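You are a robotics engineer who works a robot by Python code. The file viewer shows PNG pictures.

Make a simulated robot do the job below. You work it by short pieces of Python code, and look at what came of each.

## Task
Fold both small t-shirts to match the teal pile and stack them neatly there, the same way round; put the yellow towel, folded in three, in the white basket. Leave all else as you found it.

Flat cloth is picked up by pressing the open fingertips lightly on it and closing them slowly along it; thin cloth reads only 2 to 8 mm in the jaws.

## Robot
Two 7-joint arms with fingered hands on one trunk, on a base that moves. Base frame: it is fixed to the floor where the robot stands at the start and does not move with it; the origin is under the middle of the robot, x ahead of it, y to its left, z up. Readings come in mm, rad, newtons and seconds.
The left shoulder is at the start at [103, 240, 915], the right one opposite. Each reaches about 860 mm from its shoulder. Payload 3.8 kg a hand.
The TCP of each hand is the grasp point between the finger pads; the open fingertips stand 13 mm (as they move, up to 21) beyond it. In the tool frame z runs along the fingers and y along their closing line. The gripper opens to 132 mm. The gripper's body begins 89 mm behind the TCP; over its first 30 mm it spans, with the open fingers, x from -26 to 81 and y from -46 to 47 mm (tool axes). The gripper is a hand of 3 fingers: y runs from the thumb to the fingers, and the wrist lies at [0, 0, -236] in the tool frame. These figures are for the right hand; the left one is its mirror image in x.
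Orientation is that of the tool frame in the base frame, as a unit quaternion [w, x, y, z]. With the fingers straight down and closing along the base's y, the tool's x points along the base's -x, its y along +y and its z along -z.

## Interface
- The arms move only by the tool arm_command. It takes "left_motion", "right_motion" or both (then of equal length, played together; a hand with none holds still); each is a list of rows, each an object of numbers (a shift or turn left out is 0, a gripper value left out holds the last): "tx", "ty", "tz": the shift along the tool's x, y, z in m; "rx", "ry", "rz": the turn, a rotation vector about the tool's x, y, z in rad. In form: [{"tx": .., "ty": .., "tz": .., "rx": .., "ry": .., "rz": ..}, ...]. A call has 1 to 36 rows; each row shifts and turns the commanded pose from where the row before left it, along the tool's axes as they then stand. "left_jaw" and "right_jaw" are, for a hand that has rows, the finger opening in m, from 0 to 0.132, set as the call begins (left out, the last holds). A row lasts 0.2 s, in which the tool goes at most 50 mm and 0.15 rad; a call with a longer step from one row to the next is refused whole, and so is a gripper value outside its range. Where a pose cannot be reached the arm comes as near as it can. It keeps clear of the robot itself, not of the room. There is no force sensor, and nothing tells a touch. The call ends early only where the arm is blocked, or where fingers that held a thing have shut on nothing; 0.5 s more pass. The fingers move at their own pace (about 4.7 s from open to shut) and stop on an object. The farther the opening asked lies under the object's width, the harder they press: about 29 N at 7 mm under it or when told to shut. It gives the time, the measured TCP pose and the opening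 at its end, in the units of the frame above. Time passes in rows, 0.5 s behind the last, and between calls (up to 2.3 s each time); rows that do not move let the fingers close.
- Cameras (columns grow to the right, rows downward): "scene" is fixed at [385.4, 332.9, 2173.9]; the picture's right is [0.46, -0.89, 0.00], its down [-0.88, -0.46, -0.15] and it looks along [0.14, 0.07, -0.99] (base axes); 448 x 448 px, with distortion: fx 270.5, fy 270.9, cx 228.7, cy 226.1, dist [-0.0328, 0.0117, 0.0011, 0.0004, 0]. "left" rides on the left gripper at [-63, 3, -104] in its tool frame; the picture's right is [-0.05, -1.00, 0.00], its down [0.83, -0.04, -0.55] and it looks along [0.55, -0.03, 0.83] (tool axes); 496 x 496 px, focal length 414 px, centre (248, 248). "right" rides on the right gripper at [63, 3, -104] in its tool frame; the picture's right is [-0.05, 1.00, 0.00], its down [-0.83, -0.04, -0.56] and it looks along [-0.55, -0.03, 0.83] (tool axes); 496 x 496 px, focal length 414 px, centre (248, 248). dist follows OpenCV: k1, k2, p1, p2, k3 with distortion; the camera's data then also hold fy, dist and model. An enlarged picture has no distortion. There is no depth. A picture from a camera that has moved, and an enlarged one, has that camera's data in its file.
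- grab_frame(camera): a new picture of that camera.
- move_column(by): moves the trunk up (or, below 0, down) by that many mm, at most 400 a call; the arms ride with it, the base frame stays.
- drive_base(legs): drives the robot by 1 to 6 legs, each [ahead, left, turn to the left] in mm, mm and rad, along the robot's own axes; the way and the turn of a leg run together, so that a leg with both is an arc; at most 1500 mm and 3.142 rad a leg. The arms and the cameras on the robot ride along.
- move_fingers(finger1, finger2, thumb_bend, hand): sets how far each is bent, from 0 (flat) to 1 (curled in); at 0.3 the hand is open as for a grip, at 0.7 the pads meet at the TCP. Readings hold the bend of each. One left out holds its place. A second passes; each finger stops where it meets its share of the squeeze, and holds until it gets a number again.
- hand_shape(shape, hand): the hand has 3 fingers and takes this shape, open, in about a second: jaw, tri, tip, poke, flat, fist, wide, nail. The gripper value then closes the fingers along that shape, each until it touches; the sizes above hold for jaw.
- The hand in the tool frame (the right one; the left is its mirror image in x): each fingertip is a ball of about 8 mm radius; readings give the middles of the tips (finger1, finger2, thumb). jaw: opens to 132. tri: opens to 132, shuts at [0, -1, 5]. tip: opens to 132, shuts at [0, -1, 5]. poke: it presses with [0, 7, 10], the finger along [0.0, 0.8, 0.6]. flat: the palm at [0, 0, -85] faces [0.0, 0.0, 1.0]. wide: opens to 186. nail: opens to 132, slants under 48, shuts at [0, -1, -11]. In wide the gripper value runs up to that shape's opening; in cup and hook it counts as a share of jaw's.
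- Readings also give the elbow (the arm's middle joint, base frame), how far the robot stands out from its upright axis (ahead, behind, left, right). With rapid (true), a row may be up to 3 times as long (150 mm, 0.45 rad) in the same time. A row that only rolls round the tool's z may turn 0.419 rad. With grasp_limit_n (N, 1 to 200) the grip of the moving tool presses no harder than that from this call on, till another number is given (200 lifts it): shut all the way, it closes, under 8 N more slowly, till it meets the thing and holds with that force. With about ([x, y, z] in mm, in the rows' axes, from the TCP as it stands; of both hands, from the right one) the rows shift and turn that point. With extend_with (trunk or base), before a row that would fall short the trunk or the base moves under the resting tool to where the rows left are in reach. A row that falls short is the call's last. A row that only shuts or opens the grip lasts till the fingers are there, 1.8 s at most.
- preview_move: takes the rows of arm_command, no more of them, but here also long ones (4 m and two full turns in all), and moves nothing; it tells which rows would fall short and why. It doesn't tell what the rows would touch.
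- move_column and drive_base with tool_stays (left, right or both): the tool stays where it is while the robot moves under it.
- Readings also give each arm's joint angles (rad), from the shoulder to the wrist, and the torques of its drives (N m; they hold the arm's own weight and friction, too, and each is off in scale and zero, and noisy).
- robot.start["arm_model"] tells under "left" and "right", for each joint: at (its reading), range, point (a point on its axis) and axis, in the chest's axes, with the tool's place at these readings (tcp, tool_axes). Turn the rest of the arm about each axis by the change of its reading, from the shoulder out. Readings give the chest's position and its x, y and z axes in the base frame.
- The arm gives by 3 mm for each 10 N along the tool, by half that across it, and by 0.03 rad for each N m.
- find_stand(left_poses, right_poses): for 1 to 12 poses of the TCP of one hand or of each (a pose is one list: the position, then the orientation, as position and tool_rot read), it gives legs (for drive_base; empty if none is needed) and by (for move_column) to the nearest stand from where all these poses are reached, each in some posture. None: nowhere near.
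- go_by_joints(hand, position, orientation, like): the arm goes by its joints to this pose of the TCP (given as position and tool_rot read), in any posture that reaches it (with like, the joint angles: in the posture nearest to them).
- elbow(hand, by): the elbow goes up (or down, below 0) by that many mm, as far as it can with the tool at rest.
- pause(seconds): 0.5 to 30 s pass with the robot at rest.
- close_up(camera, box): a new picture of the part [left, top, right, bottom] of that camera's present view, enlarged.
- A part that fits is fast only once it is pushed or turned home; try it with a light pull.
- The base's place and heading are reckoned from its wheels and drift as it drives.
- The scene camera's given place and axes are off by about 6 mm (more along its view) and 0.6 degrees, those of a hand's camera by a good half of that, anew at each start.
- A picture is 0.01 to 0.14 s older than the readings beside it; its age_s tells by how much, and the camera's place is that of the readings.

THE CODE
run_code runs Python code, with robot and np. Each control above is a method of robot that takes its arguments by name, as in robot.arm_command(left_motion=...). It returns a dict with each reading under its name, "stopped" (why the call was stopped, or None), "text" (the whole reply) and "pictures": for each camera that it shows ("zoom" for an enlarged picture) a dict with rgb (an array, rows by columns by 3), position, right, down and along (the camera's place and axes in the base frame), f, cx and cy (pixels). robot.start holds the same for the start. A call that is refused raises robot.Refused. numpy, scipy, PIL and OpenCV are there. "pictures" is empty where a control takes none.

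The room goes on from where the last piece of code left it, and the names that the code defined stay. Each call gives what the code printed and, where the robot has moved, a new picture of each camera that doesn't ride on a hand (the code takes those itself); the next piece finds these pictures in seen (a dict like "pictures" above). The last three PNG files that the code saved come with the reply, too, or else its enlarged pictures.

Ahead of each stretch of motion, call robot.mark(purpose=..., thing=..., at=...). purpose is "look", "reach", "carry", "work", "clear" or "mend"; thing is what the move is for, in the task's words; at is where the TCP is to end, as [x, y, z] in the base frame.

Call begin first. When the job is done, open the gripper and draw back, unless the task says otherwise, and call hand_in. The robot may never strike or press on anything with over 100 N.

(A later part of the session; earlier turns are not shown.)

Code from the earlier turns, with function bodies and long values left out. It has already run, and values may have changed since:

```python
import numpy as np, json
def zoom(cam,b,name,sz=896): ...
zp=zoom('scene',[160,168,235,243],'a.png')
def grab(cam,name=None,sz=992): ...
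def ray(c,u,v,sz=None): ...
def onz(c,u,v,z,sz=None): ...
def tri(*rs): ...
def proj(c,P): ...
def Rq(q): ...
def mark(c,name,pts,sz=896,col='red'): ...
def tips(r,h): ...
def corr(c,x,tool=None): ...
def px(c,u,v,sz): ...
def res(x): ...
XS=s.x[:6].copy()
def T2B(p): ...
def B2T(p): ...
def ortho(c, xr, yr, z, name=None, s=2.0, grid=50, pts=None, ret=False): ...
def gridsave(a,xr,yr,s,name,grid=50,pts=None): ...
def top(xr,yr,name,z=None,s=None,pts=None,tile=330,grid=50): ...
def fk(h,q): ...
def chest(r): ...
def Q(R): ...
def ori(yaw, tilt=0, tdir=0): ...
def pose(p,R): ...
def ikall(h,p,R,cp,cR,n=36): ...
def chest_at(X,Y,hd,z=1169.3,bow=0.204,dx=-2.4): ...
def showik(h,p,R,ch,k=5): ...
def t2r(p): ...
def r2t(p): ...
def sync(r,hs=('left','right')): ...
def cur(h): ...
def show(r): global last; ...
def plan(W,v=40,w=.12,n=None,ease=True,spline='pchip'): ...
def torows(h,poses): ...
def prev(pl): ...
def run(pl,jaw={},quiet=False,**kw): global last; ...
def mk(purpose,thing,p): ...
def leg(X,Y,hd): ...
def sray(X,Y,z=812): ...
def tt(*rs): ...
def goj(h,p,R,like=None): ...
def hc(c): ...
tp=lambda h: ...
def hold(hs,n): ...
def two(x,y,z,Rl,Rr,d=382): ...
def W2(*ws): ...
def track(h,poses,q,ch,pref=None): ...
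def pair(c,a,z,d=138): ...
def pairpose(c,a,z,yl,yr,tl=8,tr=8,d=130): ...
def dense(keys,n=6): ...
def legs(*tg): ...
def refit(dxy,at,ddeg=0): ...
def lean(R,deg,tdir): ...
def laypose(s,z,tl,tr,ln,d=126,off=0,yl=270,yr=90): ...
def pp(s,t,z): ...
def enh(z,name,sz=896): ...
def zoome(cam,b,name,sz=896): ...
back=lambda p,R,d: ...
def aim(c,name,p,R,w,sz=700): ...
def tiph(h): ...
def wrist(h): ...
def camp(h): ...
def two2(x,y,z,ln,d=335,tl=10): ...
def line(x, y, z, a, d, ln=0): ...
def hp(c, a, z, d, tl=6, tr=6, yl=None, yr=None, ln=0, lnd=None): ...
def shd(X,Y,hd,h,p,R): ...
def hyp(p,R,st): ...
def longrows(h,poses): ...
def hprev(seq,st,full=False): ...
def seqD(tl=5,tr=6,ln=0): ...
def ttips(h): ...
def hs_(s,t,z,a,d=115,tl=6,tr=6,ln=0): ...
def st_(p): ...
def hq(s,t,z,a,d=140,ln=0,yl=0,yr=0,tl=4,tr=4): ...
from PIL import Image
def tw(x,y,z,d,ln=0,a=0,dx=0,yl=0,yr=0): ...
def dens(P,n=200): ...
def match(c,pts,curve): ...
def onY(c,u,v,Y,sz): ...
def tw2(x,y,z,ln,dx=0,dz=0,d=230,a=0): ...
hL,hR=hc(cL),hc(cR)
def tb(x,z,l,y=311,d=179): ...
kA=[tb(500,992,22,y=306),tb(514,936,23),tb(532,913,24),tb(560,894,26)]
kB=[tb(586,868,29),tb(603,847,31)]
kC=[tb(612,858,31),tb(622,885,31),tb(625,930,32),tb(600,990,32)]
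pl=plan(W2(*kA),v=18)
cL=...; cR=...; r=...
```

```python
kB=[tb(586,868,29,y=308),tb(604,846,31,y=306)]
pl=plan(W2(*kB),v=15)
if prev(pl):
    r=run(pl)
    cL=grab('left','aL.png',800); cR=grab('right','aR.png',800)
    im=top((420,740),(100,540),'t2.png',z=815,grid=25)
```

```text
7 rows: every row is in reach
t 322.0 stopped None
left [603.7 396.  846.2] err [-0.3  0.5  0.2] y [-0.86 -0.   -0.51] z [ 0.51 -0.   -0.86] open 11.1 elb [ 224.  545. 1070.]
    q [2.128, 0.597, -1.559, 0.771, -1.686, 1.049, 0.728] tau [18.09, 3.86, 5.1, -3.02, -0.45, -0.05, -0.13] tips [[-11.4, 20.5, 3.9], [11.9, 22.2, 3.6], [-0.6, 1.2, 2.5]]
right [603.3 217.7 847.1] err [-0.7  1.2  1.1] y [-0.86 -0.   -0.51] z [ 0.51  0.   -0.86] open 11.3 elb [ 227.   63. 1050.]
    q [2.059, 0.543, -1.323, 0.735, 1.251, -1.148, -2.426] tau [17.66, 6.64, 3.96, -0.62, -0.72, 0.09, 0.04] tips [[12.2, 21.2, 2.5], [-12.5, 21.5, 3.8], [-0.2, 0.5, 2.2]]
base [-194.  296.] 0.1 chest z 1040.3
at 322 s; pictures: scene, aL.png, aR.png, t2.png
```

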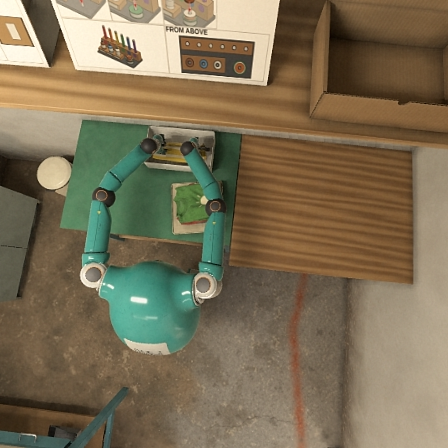

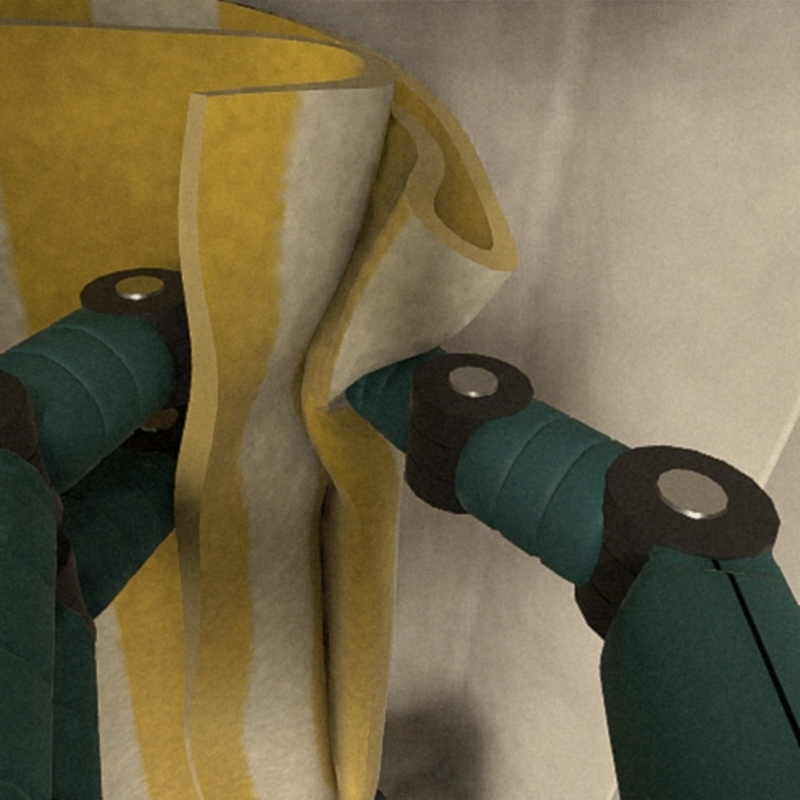

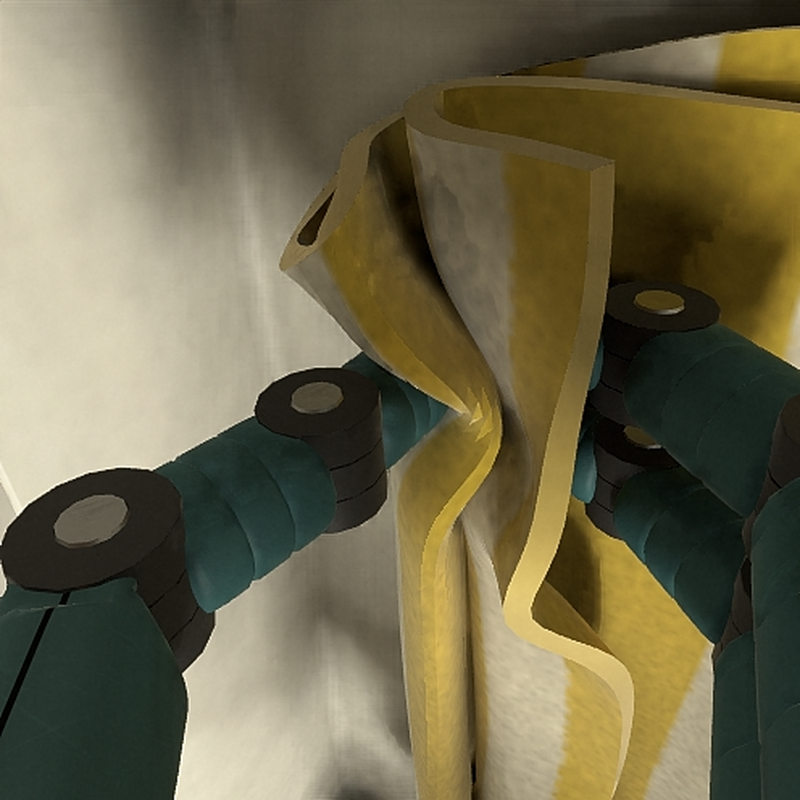

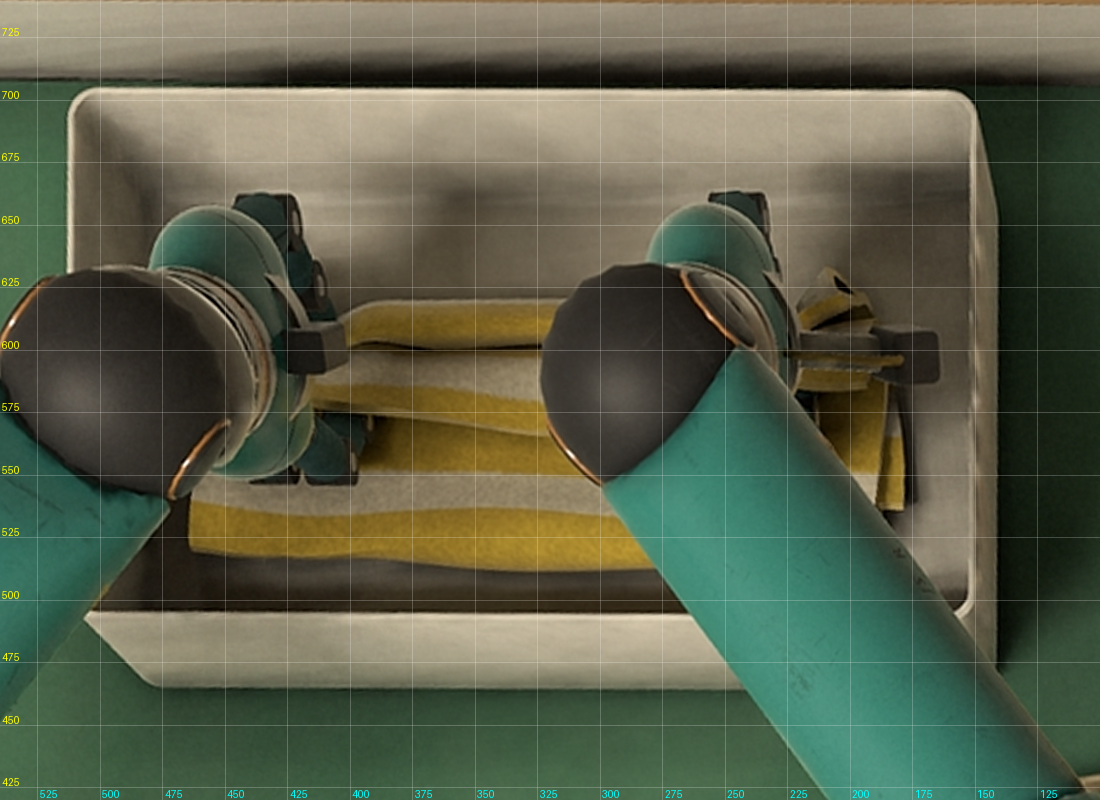

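```python
K=[(604,846,31),(604,846,31),(604,846,31),(604,847,31),(605,849,31),(606,853,31),(608,860,31),(611,869,31),(616,880,31),(621,893,32),(623,910,33),(620,932,33),(610,958,33),(594,982,33),(576,1000,33)]
ks=[tb(x,z,l,y=306) for x,z,l in K]
pl={'left':[k[0] for k in ks],'right':[k[1] for k in ks]}
if prev(pl):
    mk('clear','yellow towel',ks[-1][0][0])
    r=run(pl,jaw={'left':42,'right':42})
    cL=grab('left','aL.png',800); cR=grab('right','aR.png',800)
    im=top((420,740),(100,540),'t2.png',z=815,grid=25)
```

```text
15 rows: every row is in reach
t 326.6 stopped None
left [ 575.5  396.3 1000.7] err [-0.5  0.8  0.7] y [-0.84 -0.   -0.55] z [ 0.55 -0.   -0.84] open 43.5 elb [ 205.  568. 1155.]
    q [2.365, 0.73, -1.538, 0.934, -1.623, 1.25, 0.756] tau [18.49, 2.63, 6.52, -1.91, -0.32, -0.25, -0.01] tips [[-11.7, 29.0, 5.5], [12.2, 29.2, 5.6], [-0.5, -30.2, 3.7]]
right [ 575.4  216.4 1000.8] err [-0.6 -0.1  0.8] y [-0.84 -0.   -0.54] z [ 0.54  0.   -0.84] open 42.1 elb [ 216.   38. 1133.]
    q [2.283, 0.675, -1.316, 0.902, 1.337, -1.353, -2.388] tau [18.49, 4.14, 5.56, -0.26, -0.28, 0.42, 0.04] tips [[12.3, 29.2, 4.6], [-12.0, 28.9, 4.9], [-0.1, -30.6, 3.1]]
base [-194.  296.] 0.1 chest z 1040.3
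at 327 s; pictures: scene, aL.png, aR.png, t2.png
```

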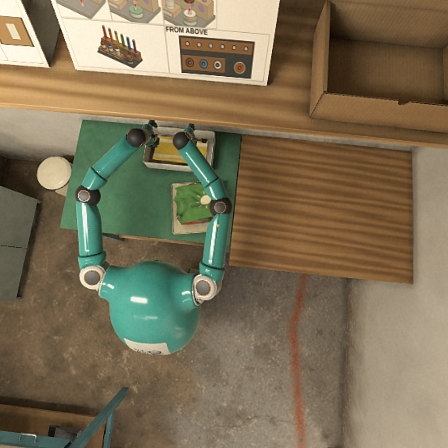

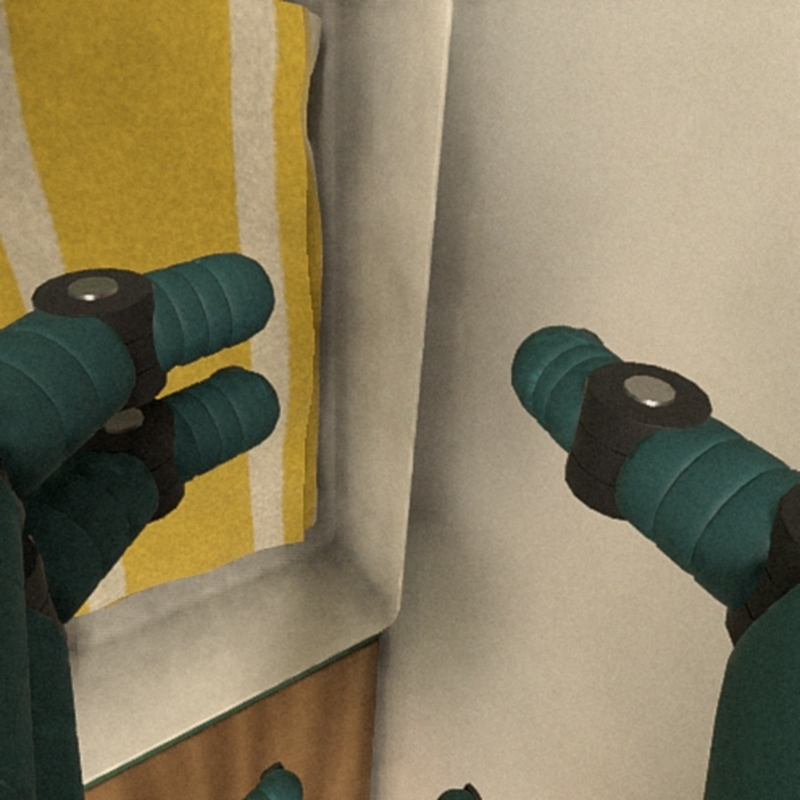

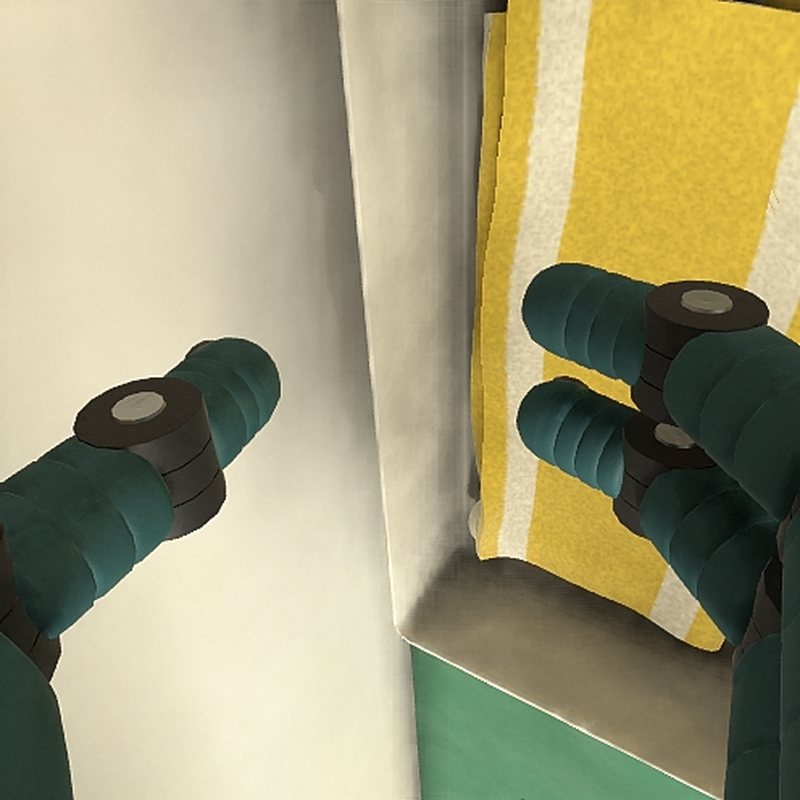

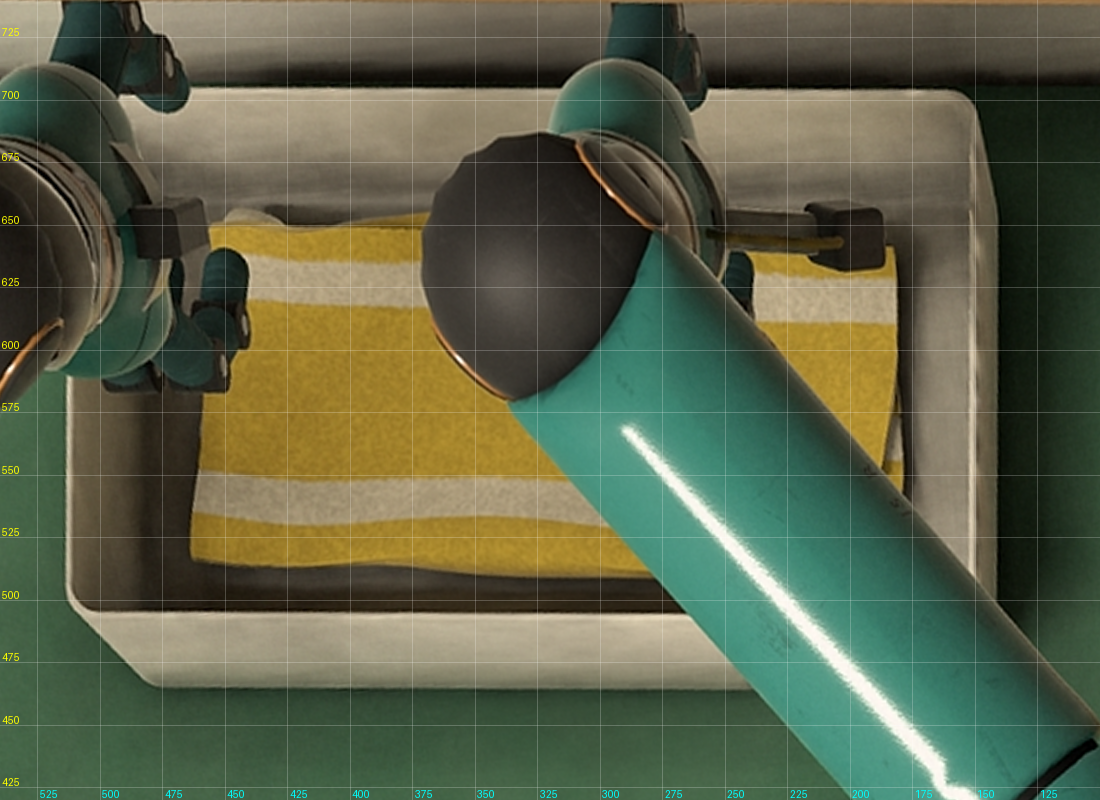

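```python
k=[((np.array([480,440,1040.]),lean(ori(180),28,0)),(np.array([480,140,1040.]),lean(ori(180),28,0))),
   ((np.array([300,520,1040.]),lean(ori(180),18,0)),(np.array([300,-60,1040.]),lean(ori(180),18,0)))]
pl=plan(W2(*k),v=40)
if prev(pl):
    mk('clear','yellow towel and the pile',k[-1][0][0])
    r=run(pl,jaw={'left':80,'right':80})
    cL=grab('left','aL.png',992); cR=grab('right','aR.png',992)
    im=top((100,740),(0,560),'t2.png',z=860,grid=50)
```

```text
12 rows: every row is in reach
t 329.9 stopped None
left [ 299.3  520.3 1040.9] err [-0.7  0.3  0.9] y [-0.95 -0.   -0.31] z [ 0.31  0.   -0.95] open 77.8 elb [  74.  765. 1191.]
    q [2.524, 1.473, -1.422, 1.981, -1.304, 1.628, 1.063] tau [10.36, -0.76, 7.03, -3.37, -0.25, -0.11, -0.05] tips [[-12.3, 48.3, 5.1], [12.3, 48.2, 5.7], [0.2, -49.5, 3.6]]
right [ 300.1  -59.9 1040.4] err [0.1 0.1 0.4] y [-0.95 -0.   -0.31] z [ 0.31 -0.   -0.95] open 79.2 elb [   9. -227. 1146.]
    q [2.168, 1.765, -1.091, 1.904, 1.798, -1.703, -2.447] tau [8.68, 1.26, 6.1, -1.33, -0.22, 0.22, 0.09] tips [[11.9, 48.2, 4.9], [-12.2, 47.1, 4.2], [-0.1, -49.2, 4.3]]
base [-194.  296.] 0.1 chest z 1040.2
at 330 s; pictures: scene, aL.png, aR.png, t2.png
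```

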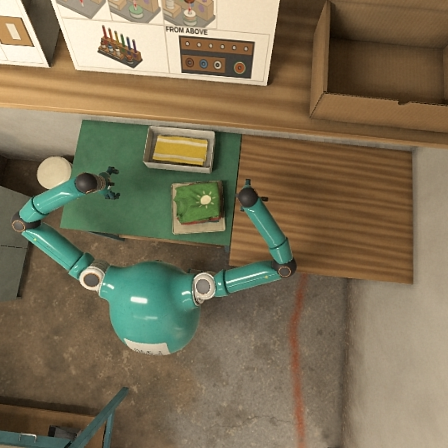

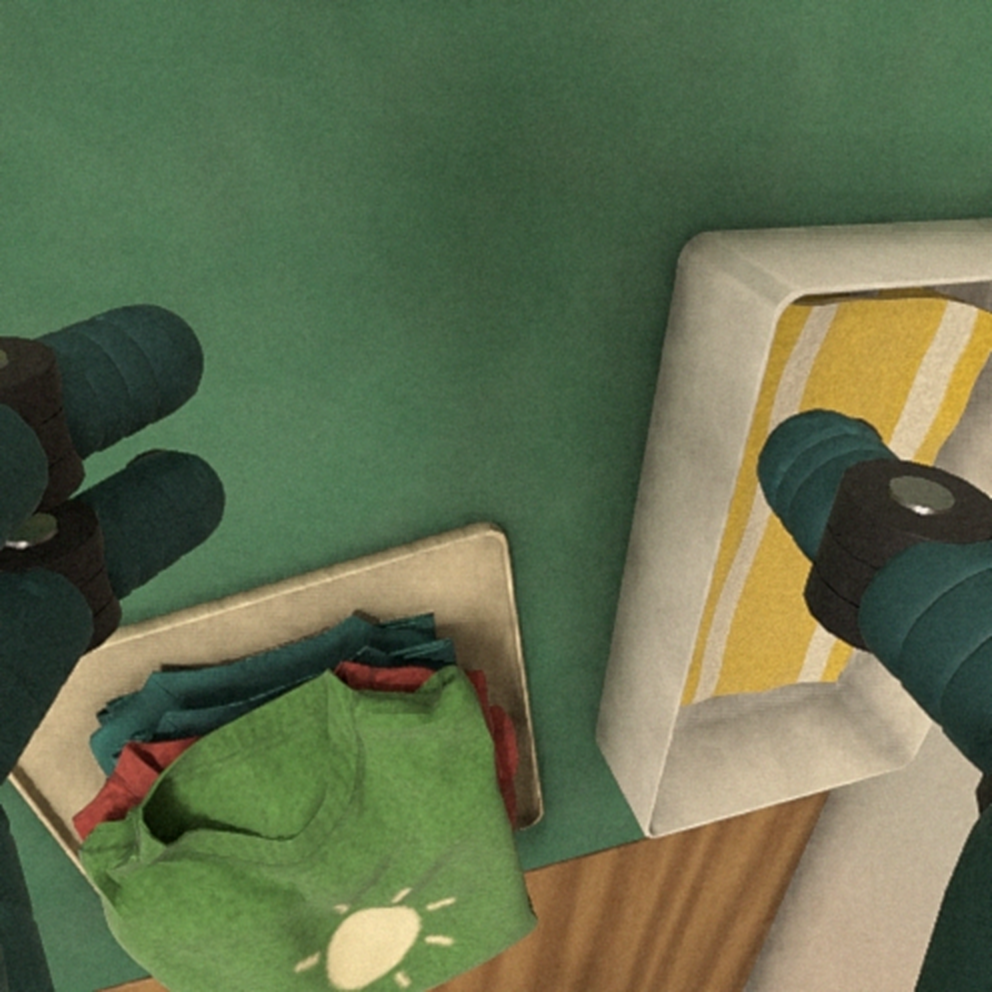

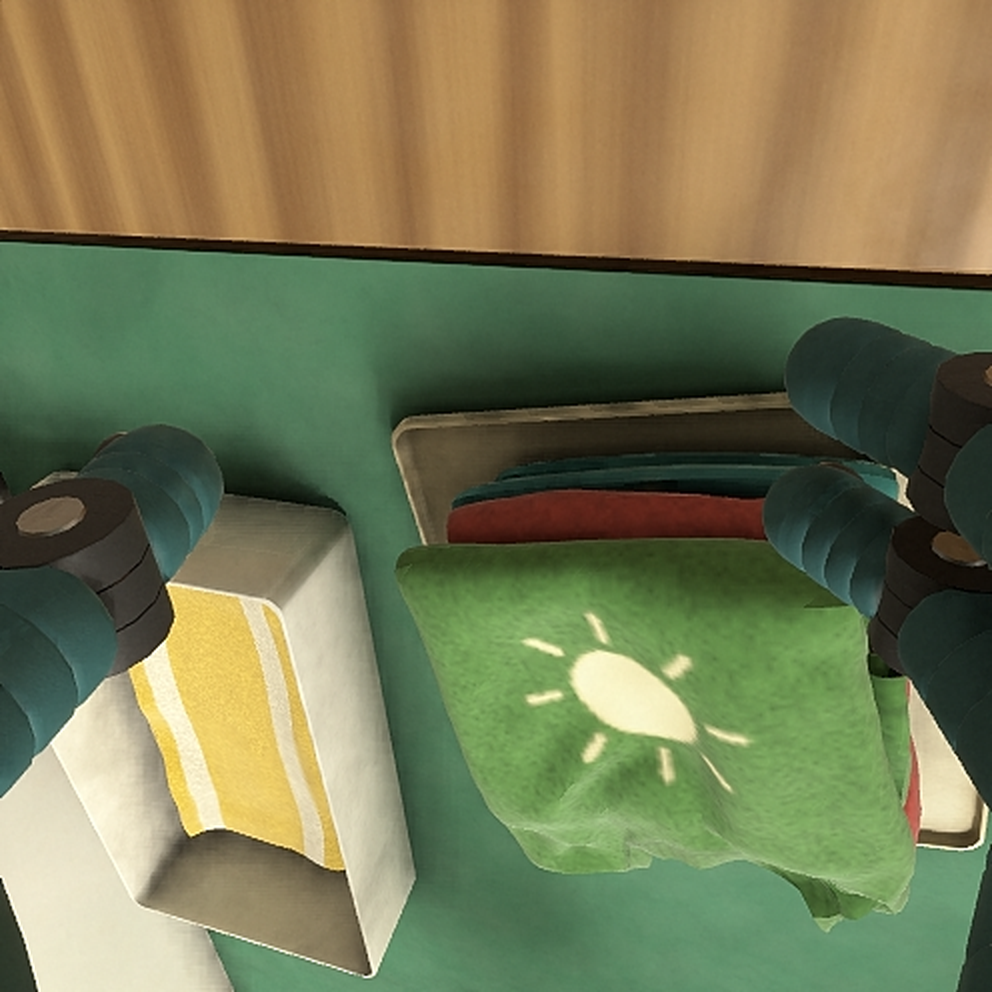

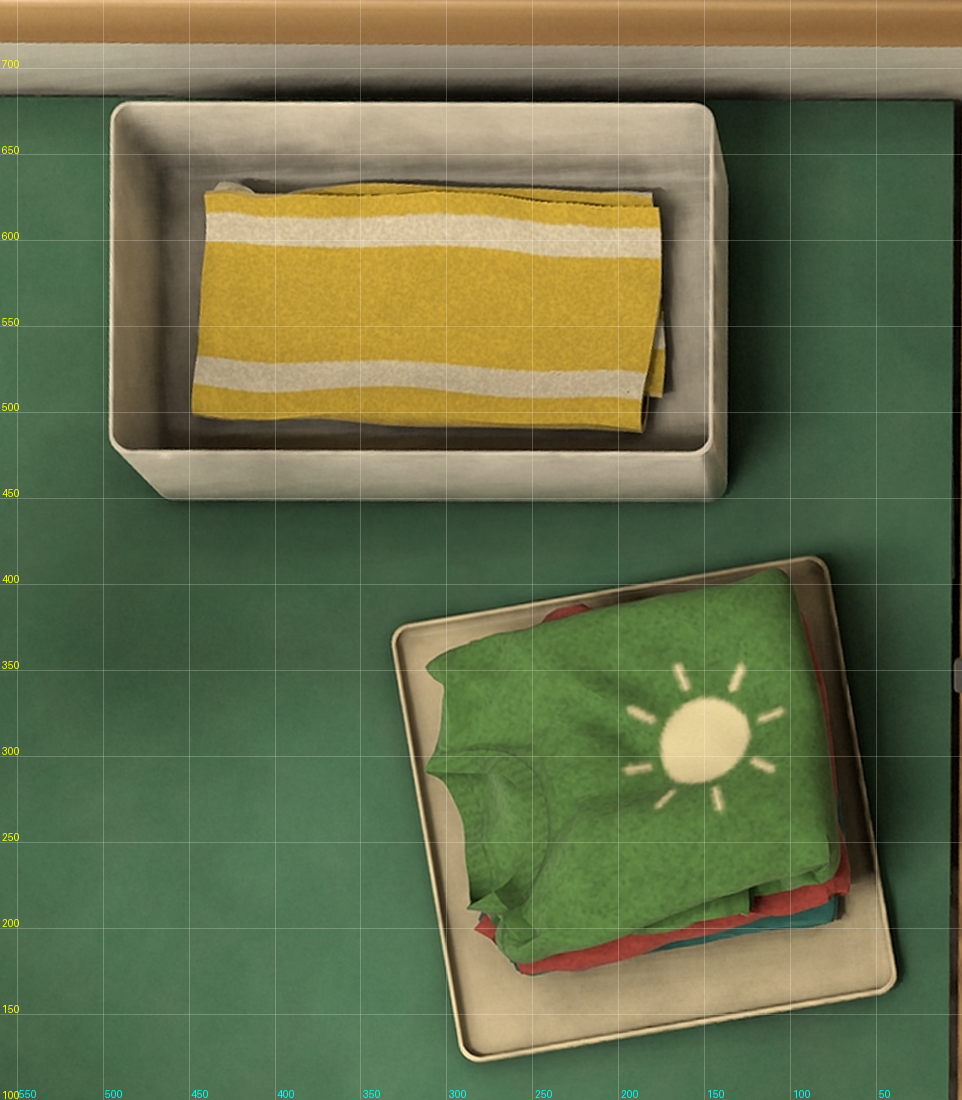

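```python
s0=robot.start['pictures']['scene']['rgb']; s1=grab('scene')['rgb']
a=np.hstack([s0,s1]); Image.fromarray(a).resize((1600,800),Image.LANCZOS).save('cmp.png')
ortho(corr(zp,XS),(130,450),(0,360),839,'p0.png',s=2.6,grid=50)
z1=zoom('left',[0,270,290,496],'zL.png')
```

```text
at 330 s; pictures: cmp.png, p0.png, zL.png
```

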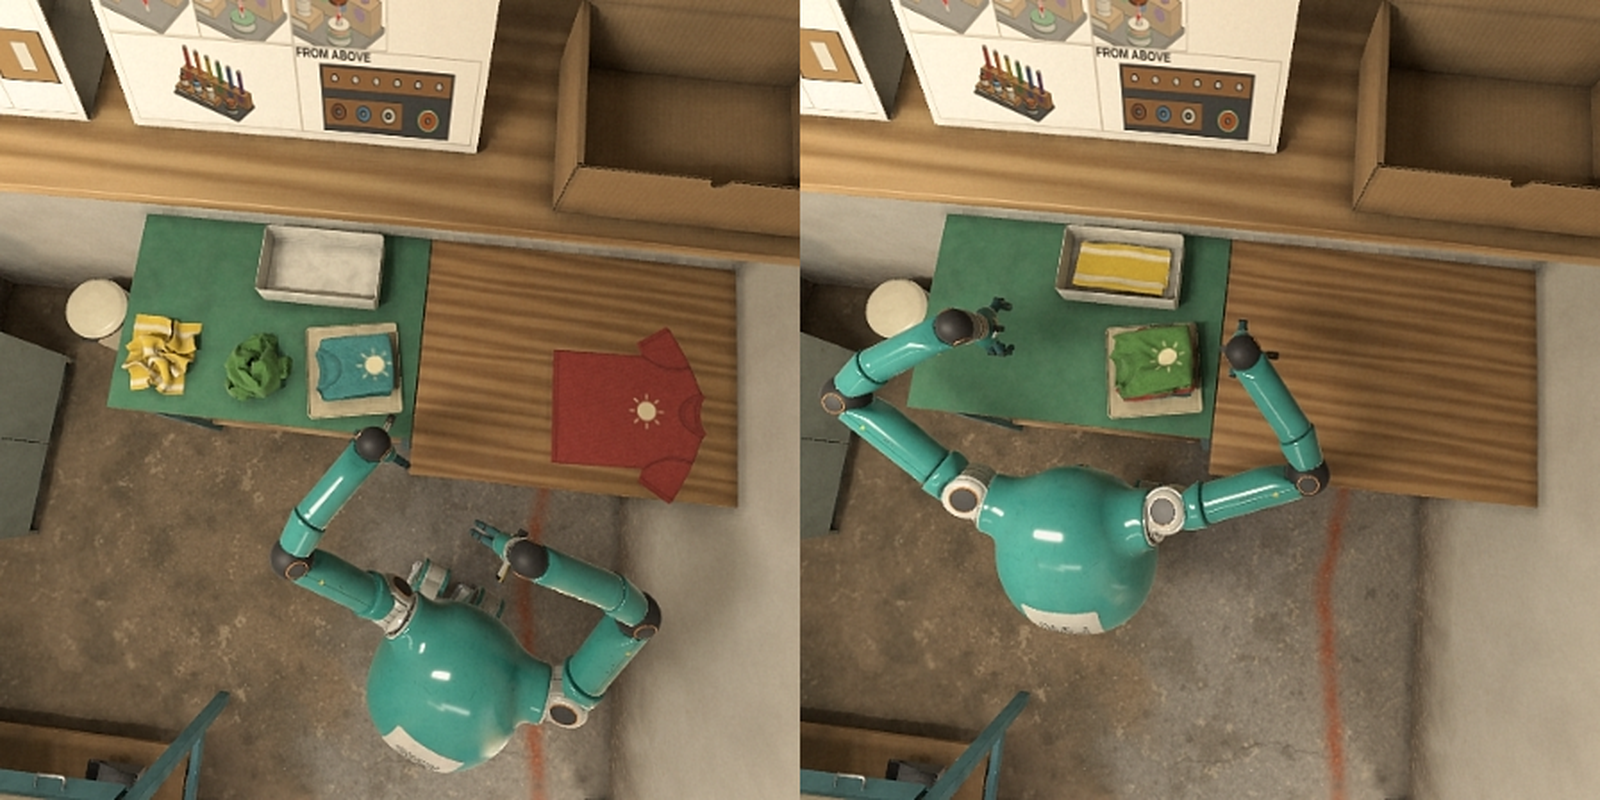

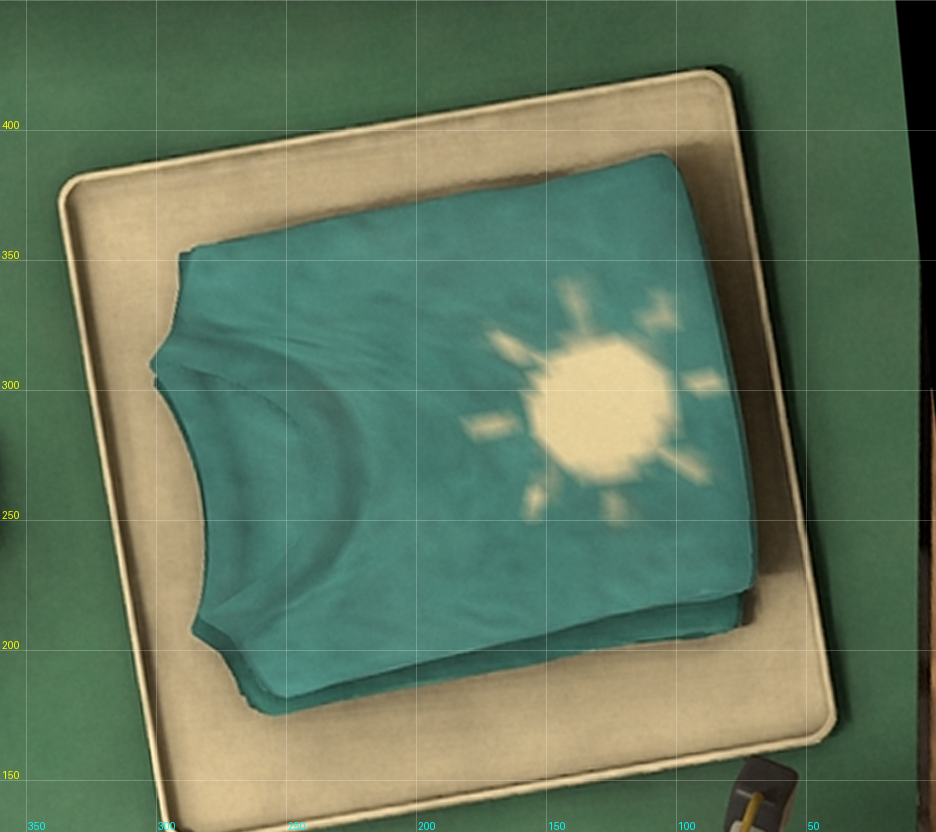

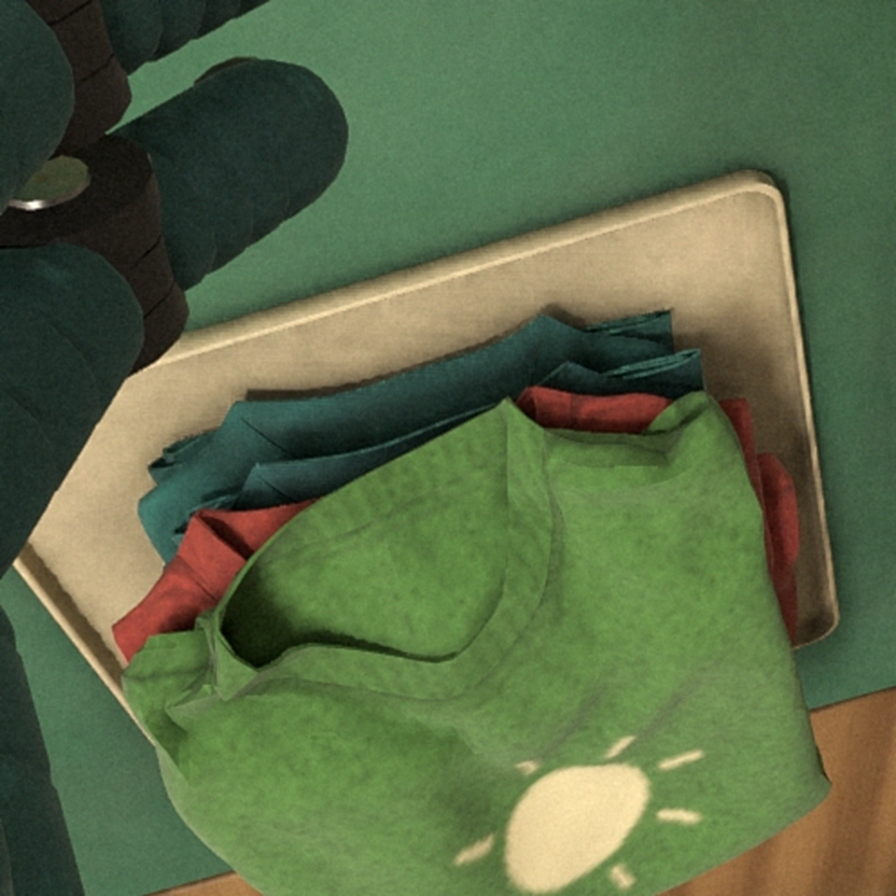

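Request:
hand_in()

```text
Handed in.
```

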